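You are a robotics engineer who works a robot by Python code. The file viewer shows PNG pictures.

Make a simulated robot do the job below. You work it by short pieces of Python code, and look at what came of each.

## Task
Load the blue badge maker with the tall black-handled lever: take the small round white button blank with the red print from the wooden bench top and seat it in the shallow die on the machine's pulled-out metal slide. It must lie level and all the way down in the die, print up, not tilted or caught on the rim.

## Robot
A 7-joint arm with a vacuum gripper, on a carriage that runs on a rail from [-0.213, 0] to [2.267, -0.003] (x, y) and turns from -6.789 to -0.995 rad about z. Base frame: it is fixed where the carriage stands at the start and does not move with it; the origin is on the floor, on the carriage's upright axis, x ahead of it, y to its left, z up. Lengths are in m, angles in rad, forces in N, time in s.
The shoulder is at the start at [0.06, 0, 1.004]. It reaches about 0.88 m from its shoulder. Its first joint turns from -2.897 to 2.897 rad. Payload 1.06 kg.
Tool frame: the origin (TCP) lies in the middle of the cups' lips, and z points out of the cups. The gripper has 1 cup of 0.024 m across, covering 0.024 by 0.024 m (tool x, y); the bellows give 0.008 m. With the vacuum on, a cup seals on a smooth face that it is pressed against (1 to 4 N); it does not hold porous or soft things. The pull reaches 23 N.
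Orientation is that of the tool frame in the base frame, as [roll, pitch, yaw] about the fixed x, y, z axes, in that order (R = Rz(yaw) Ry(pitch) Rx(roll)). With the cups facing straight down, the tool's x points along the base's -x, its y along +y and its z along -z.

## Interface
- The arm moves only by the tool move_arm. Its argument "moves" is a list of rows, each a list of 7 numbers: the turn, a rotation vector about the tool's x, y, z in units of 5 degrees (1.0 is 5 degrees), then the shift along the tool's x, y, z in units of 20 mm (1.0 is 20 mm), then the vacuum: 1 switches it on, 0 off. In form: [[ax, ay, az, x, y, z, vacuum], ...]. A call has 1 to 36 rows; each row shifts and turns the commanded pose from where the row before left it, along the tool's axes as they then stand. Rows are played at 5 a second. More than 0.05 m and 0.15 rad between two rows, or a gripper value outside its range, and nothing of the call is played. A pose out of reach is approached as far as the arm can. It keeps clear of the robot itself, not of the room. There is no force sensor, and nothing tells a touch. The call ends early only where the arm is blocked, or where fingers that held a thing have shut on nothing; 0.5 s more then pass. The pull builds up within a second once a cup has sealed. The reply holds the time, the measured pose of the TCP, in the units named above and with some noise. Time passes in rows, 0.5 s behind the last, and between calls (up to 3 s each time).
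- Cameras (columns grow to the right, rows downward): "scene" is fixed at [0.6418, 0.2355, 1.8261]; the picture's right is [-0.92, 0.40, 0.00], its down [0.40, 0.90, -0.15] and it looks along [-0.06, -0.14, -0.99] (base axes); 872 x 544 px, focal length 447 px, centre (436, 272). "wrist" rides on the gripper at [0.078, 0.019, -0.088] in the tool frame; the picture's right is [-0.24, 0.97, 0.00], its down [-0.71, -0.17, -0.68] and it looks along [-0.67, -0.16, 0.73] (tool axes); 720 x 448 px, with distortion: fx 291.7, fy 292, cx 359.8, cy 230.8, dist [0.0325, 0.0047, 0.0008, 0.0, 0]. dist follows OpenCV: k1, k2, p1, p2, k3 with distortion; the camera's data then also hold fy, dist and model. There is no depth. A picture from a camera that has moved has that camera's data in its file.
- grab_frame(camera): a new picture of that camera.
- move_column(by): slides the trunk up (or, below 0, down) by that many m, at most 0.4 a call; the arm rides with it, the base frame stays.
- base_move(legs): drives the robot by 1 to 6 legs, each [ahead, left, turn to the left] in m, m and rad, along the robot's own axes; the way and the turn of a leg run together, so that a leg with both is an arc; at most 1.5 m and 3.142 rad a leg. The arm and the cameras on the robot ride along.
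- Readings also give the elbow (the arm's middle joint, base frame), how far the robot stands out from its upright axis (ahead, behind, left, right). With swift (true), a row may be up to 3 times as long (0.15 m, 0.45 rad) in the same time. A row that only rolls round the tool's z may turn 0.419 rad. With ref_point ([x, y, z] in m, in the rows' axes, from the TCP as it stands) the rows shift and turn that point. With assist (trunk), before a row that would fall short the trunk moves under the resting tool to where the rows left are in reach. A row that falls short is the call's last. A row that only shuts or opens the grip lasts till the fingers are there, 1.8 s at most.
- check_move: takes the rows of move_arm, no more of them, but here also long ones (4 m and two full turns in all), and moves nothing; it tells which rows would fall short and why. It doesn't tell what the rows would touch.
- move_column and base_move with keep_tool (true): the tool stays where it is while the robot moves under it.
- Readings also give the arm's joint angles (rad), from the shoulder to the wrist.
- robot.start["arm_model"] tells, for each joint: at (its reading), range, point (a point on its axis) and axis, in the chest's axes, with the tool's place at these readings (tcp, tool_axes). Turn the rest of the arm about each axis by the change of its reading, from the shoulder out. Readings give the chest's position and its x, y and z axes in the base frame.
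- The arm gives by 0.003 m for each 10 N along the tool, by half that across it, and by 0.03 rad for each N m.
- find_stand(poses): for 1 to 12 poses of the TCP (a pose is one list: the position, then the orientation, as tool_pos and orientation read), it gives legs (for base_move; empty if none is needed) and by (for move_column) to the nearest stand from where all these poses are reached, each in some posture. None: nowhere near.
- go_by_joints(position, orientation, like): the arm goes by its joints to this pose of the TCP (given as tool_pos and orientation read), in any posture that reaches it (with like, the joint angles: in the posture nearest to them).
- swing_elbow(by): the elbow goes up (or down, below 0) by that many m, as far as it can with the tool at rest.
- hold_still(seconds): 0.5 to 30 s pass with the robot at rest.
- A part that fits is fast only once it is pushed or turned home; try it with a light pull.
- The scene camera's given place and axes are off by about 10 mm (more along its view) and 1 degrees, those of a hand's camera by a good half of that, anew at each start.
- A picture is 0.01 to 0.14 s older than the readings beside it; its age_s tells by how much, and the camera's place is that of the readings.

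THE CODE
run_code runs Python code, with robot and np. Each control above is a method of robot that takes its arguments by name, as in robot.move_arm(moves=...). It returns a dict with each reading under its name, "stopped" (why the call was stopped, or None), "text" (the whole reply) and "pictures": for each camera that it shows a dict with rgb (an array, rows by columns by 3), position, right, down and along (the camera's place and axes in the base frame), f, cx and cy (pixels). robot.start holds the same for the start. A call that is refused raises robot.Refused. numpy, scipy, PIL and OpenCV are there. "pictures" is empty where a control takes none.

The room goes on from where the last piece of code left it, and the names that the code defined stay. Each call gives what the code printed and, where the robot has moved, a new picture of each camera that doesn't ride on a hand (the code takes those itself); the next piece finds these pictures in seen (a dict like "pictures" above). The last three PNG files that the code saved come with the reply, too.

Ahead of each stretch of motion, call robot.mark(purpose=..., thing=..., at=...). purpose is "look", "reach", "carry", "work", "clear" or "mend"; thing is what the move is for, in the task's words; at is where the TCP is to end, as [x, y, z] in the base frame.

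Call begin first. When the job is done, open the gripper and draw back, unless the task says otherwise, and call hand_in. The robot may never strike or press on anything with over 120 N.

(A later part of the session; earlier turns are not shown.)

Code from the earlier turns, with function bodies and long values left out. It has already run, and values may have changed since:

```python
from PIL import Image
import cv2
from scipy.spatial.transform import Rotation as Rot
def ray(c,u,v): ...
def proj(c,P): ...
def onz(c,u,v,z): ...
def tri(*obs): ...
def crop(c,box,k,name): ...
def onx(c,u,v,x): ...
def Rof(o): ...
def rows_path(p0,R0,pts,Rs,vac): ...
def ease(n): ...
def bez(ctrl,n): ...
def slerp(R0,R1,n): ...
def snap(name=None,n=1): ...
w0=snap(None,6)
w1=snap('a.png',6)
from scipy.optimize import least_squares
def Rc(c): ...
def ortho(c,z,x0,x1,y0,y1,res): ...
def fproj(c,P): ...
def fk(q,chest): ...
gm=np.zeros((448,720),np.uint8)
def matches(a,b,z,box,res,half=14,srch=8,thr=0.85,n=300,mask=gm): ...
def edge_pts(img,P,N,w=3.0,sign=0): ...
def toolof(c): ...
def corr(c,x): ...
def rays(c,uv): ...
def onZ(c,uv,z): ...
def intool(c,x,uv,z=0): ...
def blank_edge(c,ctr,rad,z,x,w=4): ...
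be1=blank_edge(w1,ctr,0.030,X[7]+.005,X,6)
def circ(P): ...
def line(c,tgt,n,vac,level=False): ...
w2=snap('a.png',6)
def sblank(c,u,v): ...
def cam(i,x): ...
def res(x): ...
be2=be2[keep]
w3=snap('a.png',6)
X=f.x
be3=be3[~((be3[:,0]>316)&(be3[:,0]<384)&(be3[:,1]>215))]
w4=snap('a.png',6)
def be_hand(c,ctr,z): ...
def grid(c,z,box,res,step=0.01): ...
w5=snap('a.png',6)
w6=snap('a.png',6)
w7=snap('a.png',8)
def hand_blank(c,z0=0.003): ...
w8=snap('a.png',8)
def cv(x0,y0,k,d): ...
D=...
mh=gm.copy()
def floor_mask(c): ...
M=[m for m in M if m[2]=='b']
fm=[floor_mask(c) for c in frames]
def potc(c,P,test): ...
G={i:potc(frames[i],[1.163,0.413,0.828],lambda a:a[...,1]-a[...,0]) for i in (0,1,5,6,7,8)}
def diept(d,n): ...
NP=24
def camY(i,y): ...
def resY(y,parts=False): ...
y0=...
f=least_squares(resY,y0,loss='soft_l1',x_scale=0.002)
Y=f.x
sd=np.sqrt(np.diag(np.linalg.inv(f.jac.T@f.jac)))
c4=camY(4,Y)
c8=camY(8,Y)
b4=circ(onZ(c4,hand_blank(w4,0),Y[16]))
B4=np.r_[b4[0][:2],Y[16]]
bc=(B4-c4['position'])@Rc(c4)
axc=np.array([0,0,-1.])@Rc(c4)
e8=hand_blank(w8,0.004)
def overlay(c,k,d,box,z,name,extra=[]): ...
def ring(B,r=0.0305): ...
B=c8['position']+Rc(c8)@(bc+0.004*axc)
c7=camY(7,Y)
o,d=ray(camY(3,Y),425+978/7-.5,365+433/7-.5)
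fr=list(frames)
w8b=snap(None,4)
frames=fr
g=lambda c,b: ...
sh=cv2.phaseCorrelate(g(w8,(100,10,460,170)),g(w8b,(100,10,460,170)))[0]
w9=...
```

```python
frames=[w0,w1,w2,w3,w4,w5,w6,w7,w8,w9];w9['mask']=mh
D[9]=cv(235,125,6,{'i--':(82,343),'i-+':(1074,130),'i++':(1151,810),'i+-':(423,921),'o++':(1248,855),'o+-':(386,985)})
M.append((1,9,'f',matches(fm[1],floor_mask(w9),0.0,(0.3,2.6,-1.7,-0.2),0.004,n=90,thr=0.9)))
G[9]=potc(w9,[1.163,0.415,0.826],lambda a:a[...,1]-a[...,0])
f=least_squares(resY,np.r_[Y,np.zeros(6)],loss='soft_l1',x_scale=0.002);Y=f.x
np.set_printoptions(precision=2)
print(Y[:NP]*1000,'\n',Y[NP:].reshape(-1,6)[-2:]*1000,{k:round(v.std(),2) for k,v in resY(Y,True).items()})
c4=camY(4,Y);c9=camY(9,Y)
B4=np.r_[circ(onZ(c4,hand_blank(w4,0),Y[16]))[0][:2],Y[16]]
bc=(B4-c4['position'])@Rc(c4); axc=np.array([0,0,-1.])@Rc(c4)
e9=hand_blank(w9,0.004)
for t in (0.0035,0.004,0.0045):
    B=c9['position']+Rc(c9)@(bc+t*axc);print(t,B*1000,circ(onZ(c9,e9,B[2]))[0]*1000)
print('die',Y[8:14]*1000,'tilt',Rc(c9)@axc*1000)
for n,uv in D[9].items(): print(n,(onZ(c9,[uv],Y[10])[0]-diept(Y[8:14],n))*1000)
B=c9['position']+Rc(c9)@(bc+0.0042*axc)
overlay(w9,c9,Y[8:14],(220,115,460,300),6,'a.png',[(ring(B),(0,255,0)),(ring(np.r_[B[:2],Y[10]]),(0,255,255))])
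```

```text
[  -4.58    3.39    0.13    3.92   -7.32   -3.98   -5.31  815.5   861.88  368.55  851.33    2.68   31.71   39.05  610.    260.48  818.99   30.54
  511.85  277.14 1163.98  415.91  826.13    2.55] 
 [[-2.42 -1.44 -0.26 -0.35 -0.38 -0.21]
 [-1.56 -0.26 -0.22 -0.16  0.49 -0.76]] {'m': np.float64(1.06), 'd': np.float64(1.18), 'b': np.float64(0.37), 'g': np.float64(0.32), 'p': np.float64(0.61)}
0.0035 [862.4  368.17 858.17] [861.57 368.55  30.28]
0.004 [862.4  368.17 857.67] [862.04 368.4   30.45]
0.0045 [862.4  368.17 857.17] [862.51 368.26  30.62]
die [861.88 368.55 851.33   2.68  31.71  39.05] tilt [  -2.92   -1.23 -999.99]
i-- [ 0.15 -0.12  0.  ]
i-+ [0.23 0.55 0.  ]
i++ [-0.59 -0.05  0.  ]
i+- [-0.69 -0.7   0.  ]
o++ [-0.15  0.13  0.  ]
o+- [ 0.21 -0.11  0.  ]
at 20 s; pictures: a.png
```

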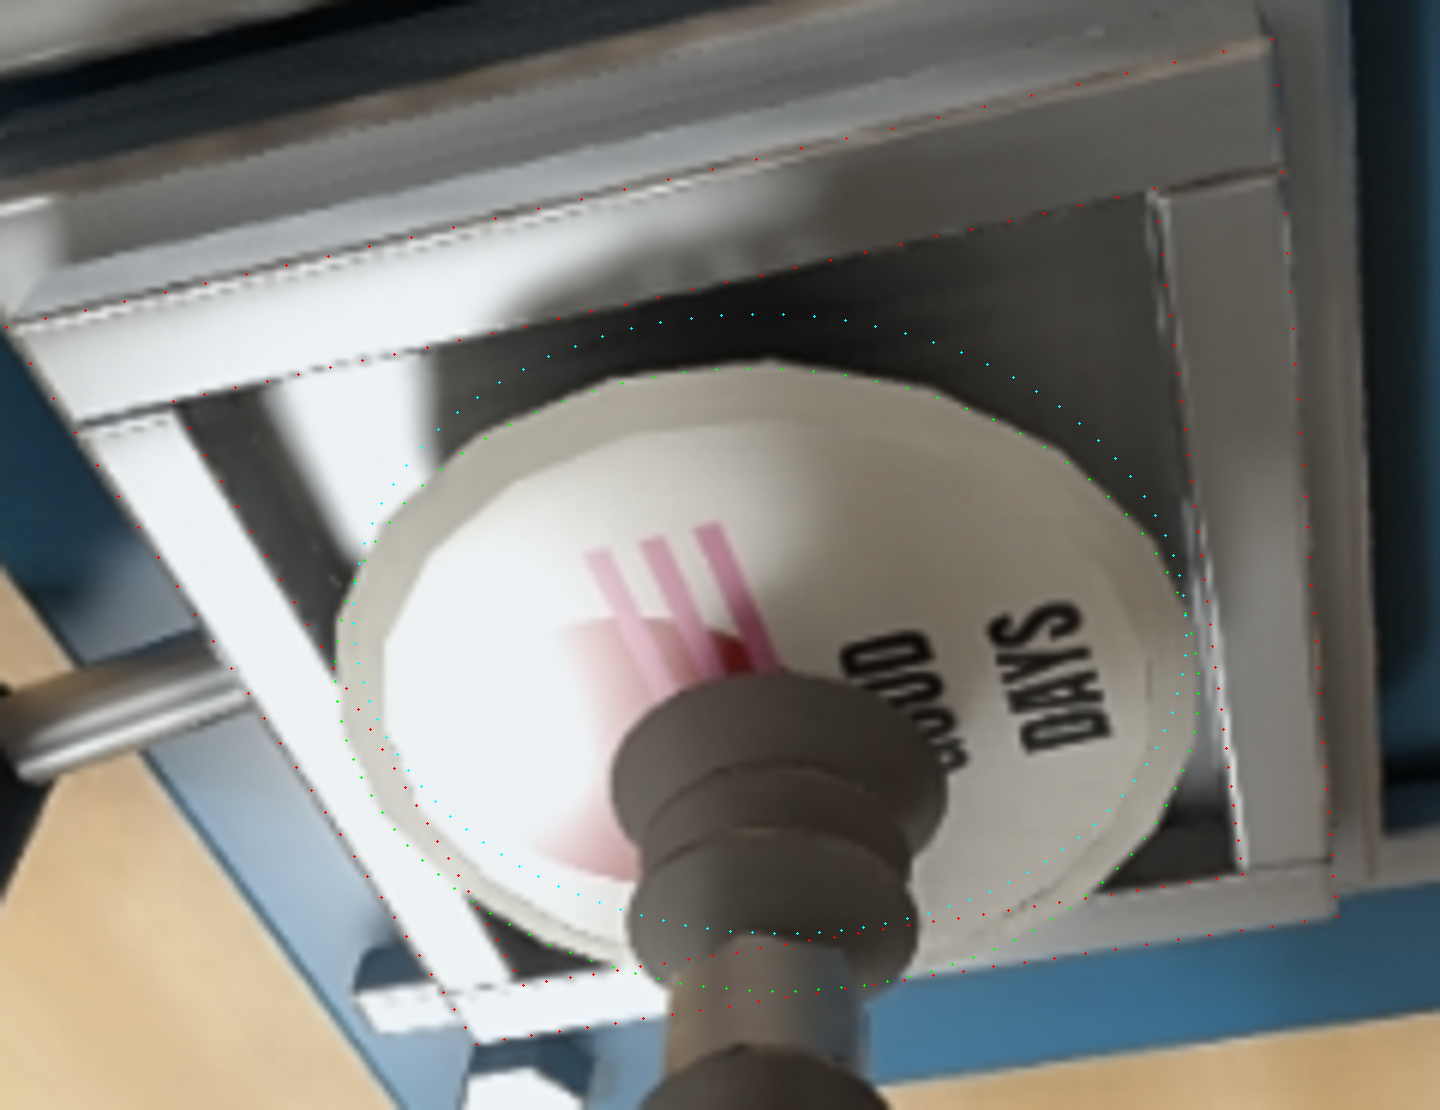

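```python
robot.mark(purpose='carry',thing='button blank',at=[0.8617,0.3693,0.8503])
p,R=toolof(w9);R=Rot.from_matrix(R)
pts=p+np.array([[-0.7,0.2,-1.5],[-0.7,0.2,-4.5],[-0.7,0.2,-7.7],[-0.7,0.2,-10.3]])/1000
r10=robot.move_arm(moves=rows_path(p,R,pts,[R]*4,1));print(r10['text'])
fr=list(frames);w10=snap(None,8);frames=fr
print(toolof(w10)[0]*1000,Rot.from_matrix(toolof(w10)[1]).as_euler('xyz')*1000)
crop(w10,(215,115,470,350),5,'b.png')
```

```text
time_s: 21.5
tool_pos: [0.8614, 0.3691, 0.8539]
orientation: [-3.141, 0.001, 3.141]
joint angles: [-0.459, 0.84, 0.368, 1.323, -0.319, 1.035, 0.88]
elbow: [0.6525, 0.1338, 1.1975]
joints allow a turn about the tool's z of: [2.793, -4.189]
trunk travel left (down, up): [-0.411, 0.179]
robot x, y, heading: [0.3564, 0.0022, 0.006]
stands out: [2.122, 0.779, 0.423, 0.218]
chest position: [0.3546, -0.0007, 1.0037]
chest axes: [[1.0, 0.0031, 0.0003], [-0.0031, 1.0, 0.0002], [-0.0003, -0.0002, 1.0]]
[861.56 369.24 853.03] [-3141.57     0.32 -3139.79]
at 22 s; pictures: scene, b.png
```

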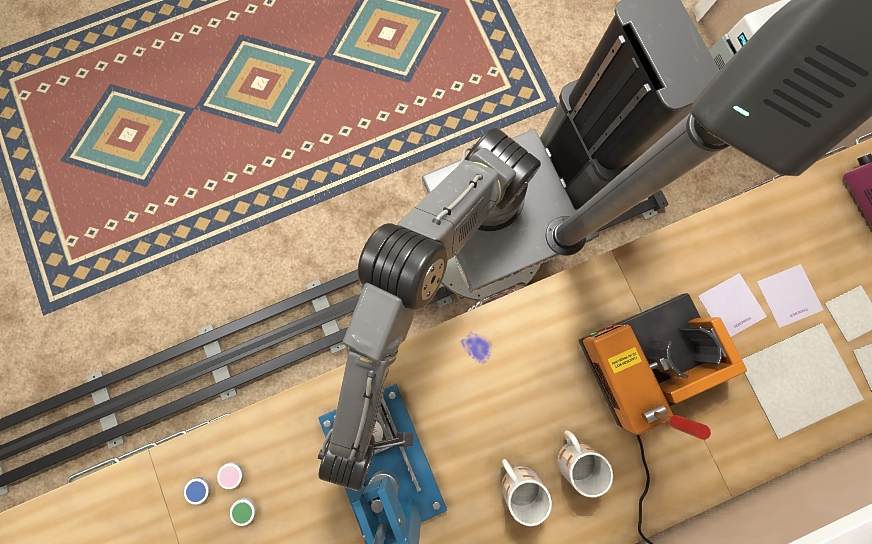

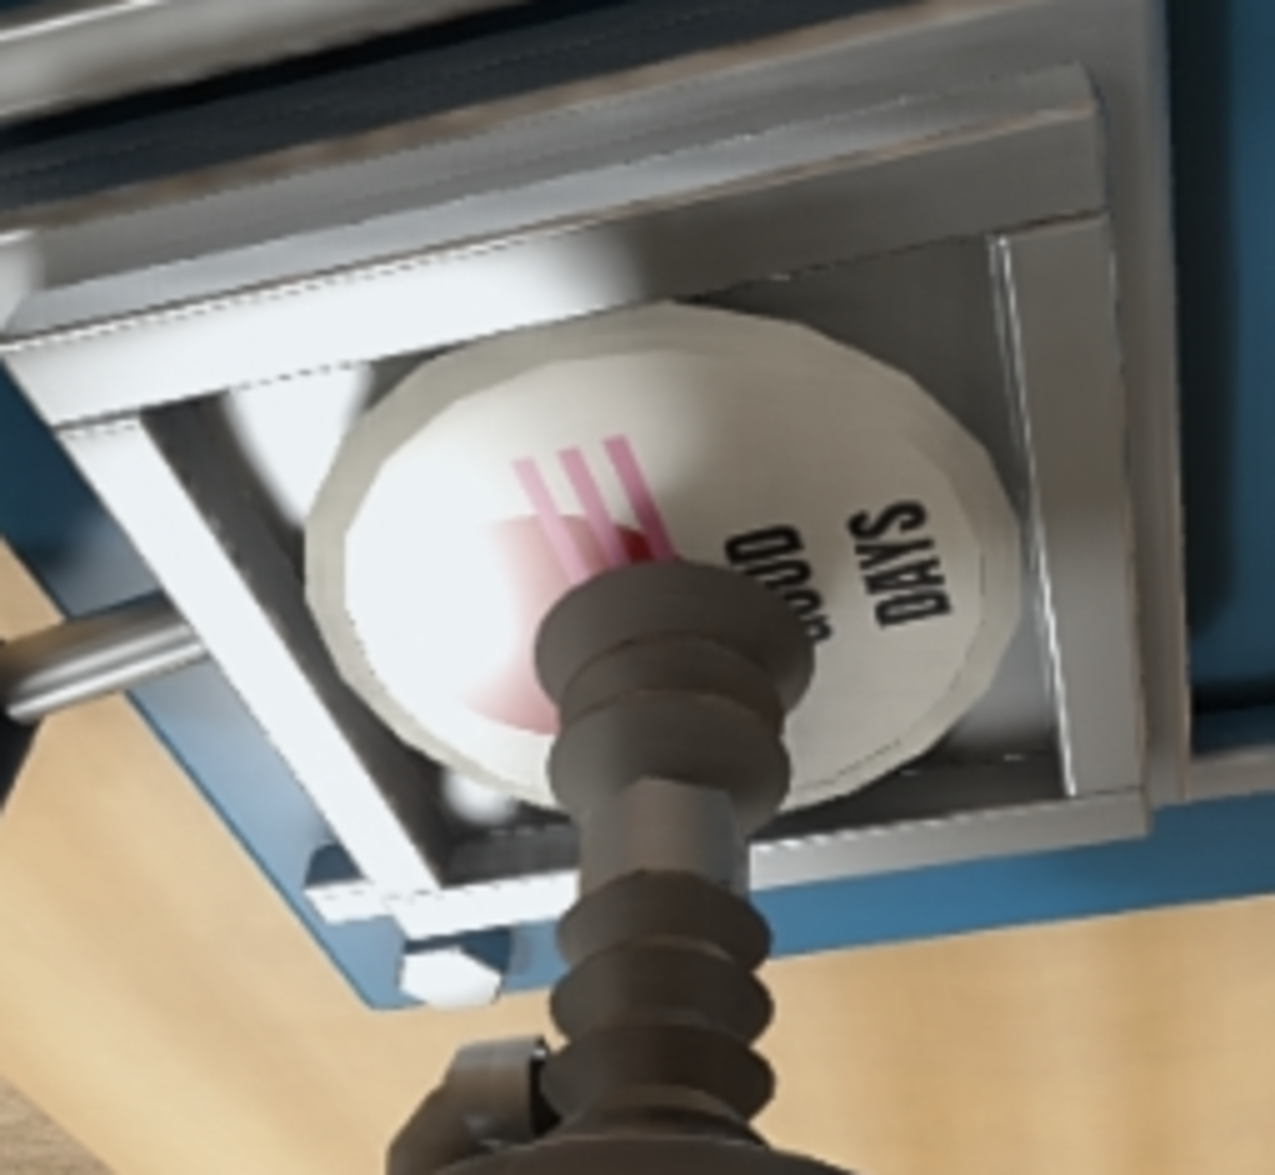

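```python
frames=[w0,w1,w2,w3,w4,w5,w6,w7,w8,w9,w10];w10['mask']=mh
D[10]=cv(215,115,5,{'i--':(139,409),'i-+':(1001,235),'i++':(1068,797),'i+-':(440,889),'o++':(1152,833),'o+-':(410,942),'o-+':(1100,101)})
M.append((1,10,'f',matches(fm[1],floor_mask(w10),0.0,(0.3,2.6,-1.7,-0.2),0.004,n=90,thr=0.9)))
G[10]=potc(w10,[1.163,0.415,0.826],lambda a:a[...,1]-a[...,0])
f=least_squares(resY,np.r_[Y,np.zeros(6)],loss='soft_l1',x_scale=0.002);Y=f.x
c4=camY(4,Y);c10=camY(10,Y)
B4=np.r_[circ(onZ(c4,hand_blank(w4,0),Y[16]))[0][:2],Y[16]]
bc=(B4-c4['position'])@Rc(c4); axc=np.array([0,0,-1.])@Rc(c4)
e=hand_blank(w10,0.004)
for t in (0.0035,0.004,0.0045):
    B=c10['position']+Rc(c10)@(bc+t*axc);print(t,B*1000,circ(onZ(c10,e,B[2]))[0]*1000)
print('die',Y[8:14]*1000,'bench',Y[7]*1000,'edge on bench',Y[16]*1000,'tilt',Rc(c10)@axc*1000)
for i,uv in ((10,(215+1010/5-.5,115+757/5-.5)),(10,(215+480/5-.5,115+836/5-.5)),(7,(375+700/8-.5,220+733/8-.5)),(3,(425+978/7-.5,365+433/7-.5))):
    o,d=ray(camY(i,Y),*uv);print('floor',(o+d*(Y[8]+0.0313-o[0])/d[0])*1000)
print('blank shift in picture',cv2.phaseCorrelate(g(w9,(355,205,410,250)),g(w10,(355,205,410,250)))[0],cv2.phaseCorrelate(g(w9,(305,195,355,230)),g(w10,(305,195,355,230)))[0])
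```

```text
0.0035 [861.59 368.62 850.  ] [860.76 368.87  30.26]
0.004 [861.59 368.62 849.5 ] [861.23 368.73  30.43]
0.0045 [861.59 368.62 849.  ] [861.71 368.58  30.6 ]
die [861.96 368.5  851.28   2.59  31.67  39.06] bench 815.4456080303947 edge on bench 818.9351714184257 tilt [   -1.71    -0.44 -1000.  ]
floor [893.26 395.44 845.39]
floor [893.26 339.64 845.31]
floor [893.26 376.18 845.36]
floor [893.26 400.22 845.27]
blank shift in picture (-0.021953451337886065, 0.438185947438555) (-0.04359523991623604, 0.006207244779488974)
at 22 s; pictures: none, as the robot has not moved
```

```python
tgt=[0.80,0.24,0.98]
robot.mark(purpose='clear',thing='button blank',at=tgt)
p,R=toolof(w10);R=Rot.from_matrix(R)
pts=[p,p,p+[0,0,0.001],p+[0,0,0.004],p+[0,0,0.011],p+[0,0,0.022]]
pts+=list(bez([pts[-1],p+[0,0,0.10],tgt],7))
r11=robot.move_arm(moves=rows_path(p,R,pts,[R]*len(pts),0));print(r11['text'])
fr=list(frames);w11=snap('a.png',8);frames=fr
u,v=fproj(corr(w11,Y),Y[8:11])[0].astype(int);print(u,v)
crop(w11,(u-85,v-70,u+85,v+70),7,'b.png')
```

```text
time_s: 25.0
tool_pos: [0.7994, 0.2379, 0.981]
orientation: [3.141, 0.004, -3.138]
joint angles: [-0.169, 0.307, 0.452, 1.784, -0.152, 1.082, 0.675]
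elbow: [0.5413, 0.0399, 1.3091]
joints allow a turn about the tool's z of: [2.443, -4.363]
trunk travel left (down, up): [-0.411, 0.179]
robot x, y, heading: [0.3564, 0.0022, 0.006]
stands out: [2.122, 0.779, 0.291, 0.219]
chest position: [0.3548, -0.0004, 1.0031]
chest axes: [[1.0, 0.0031, 0.0], [-0.0031, 1.0, -0.0001], [0.0, 0.0001, 1.0]]
528 154
at 25 s; pictures: scene, a.png, b.png
```

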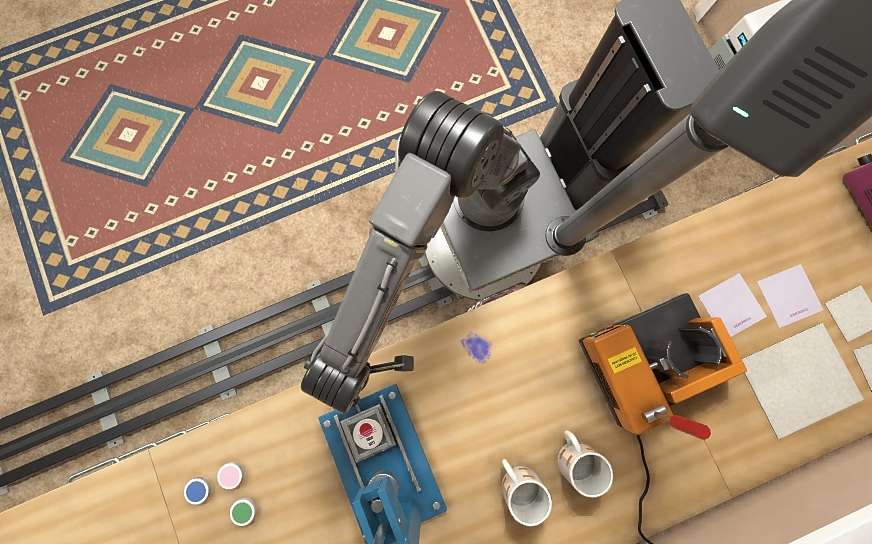

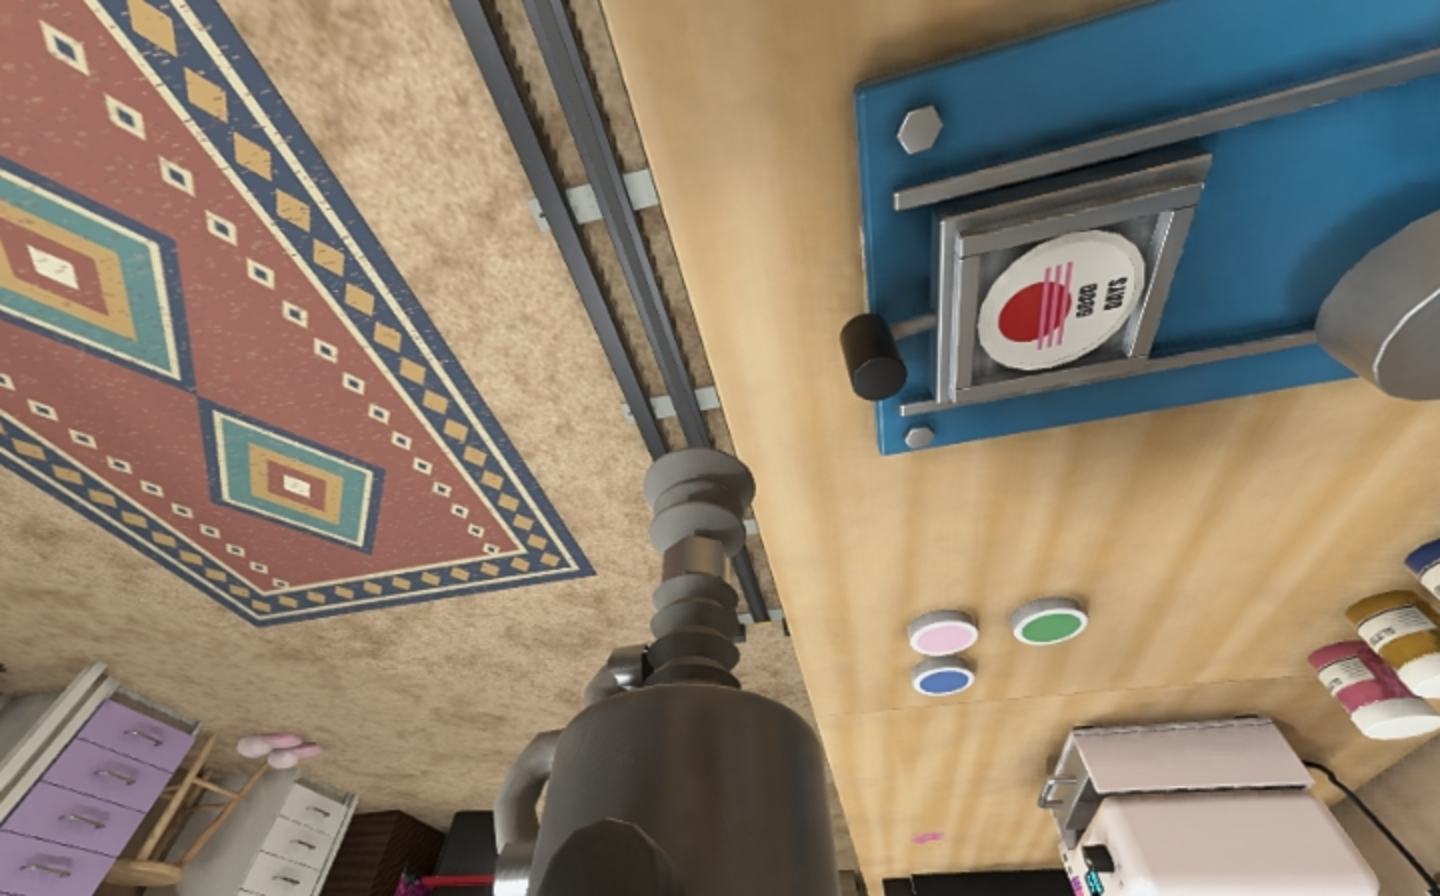

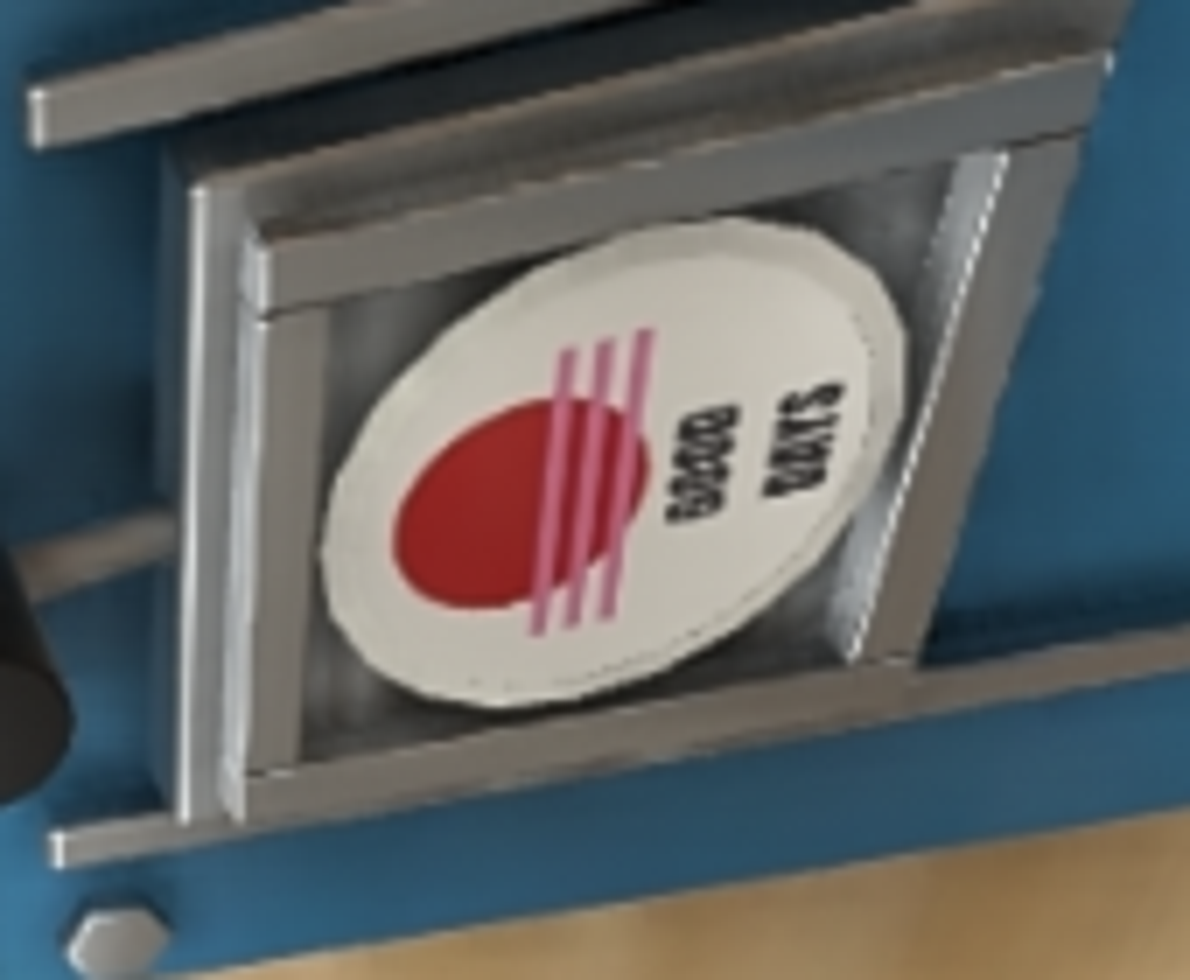

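Request:
hand_in()

```text
Handed in.
```

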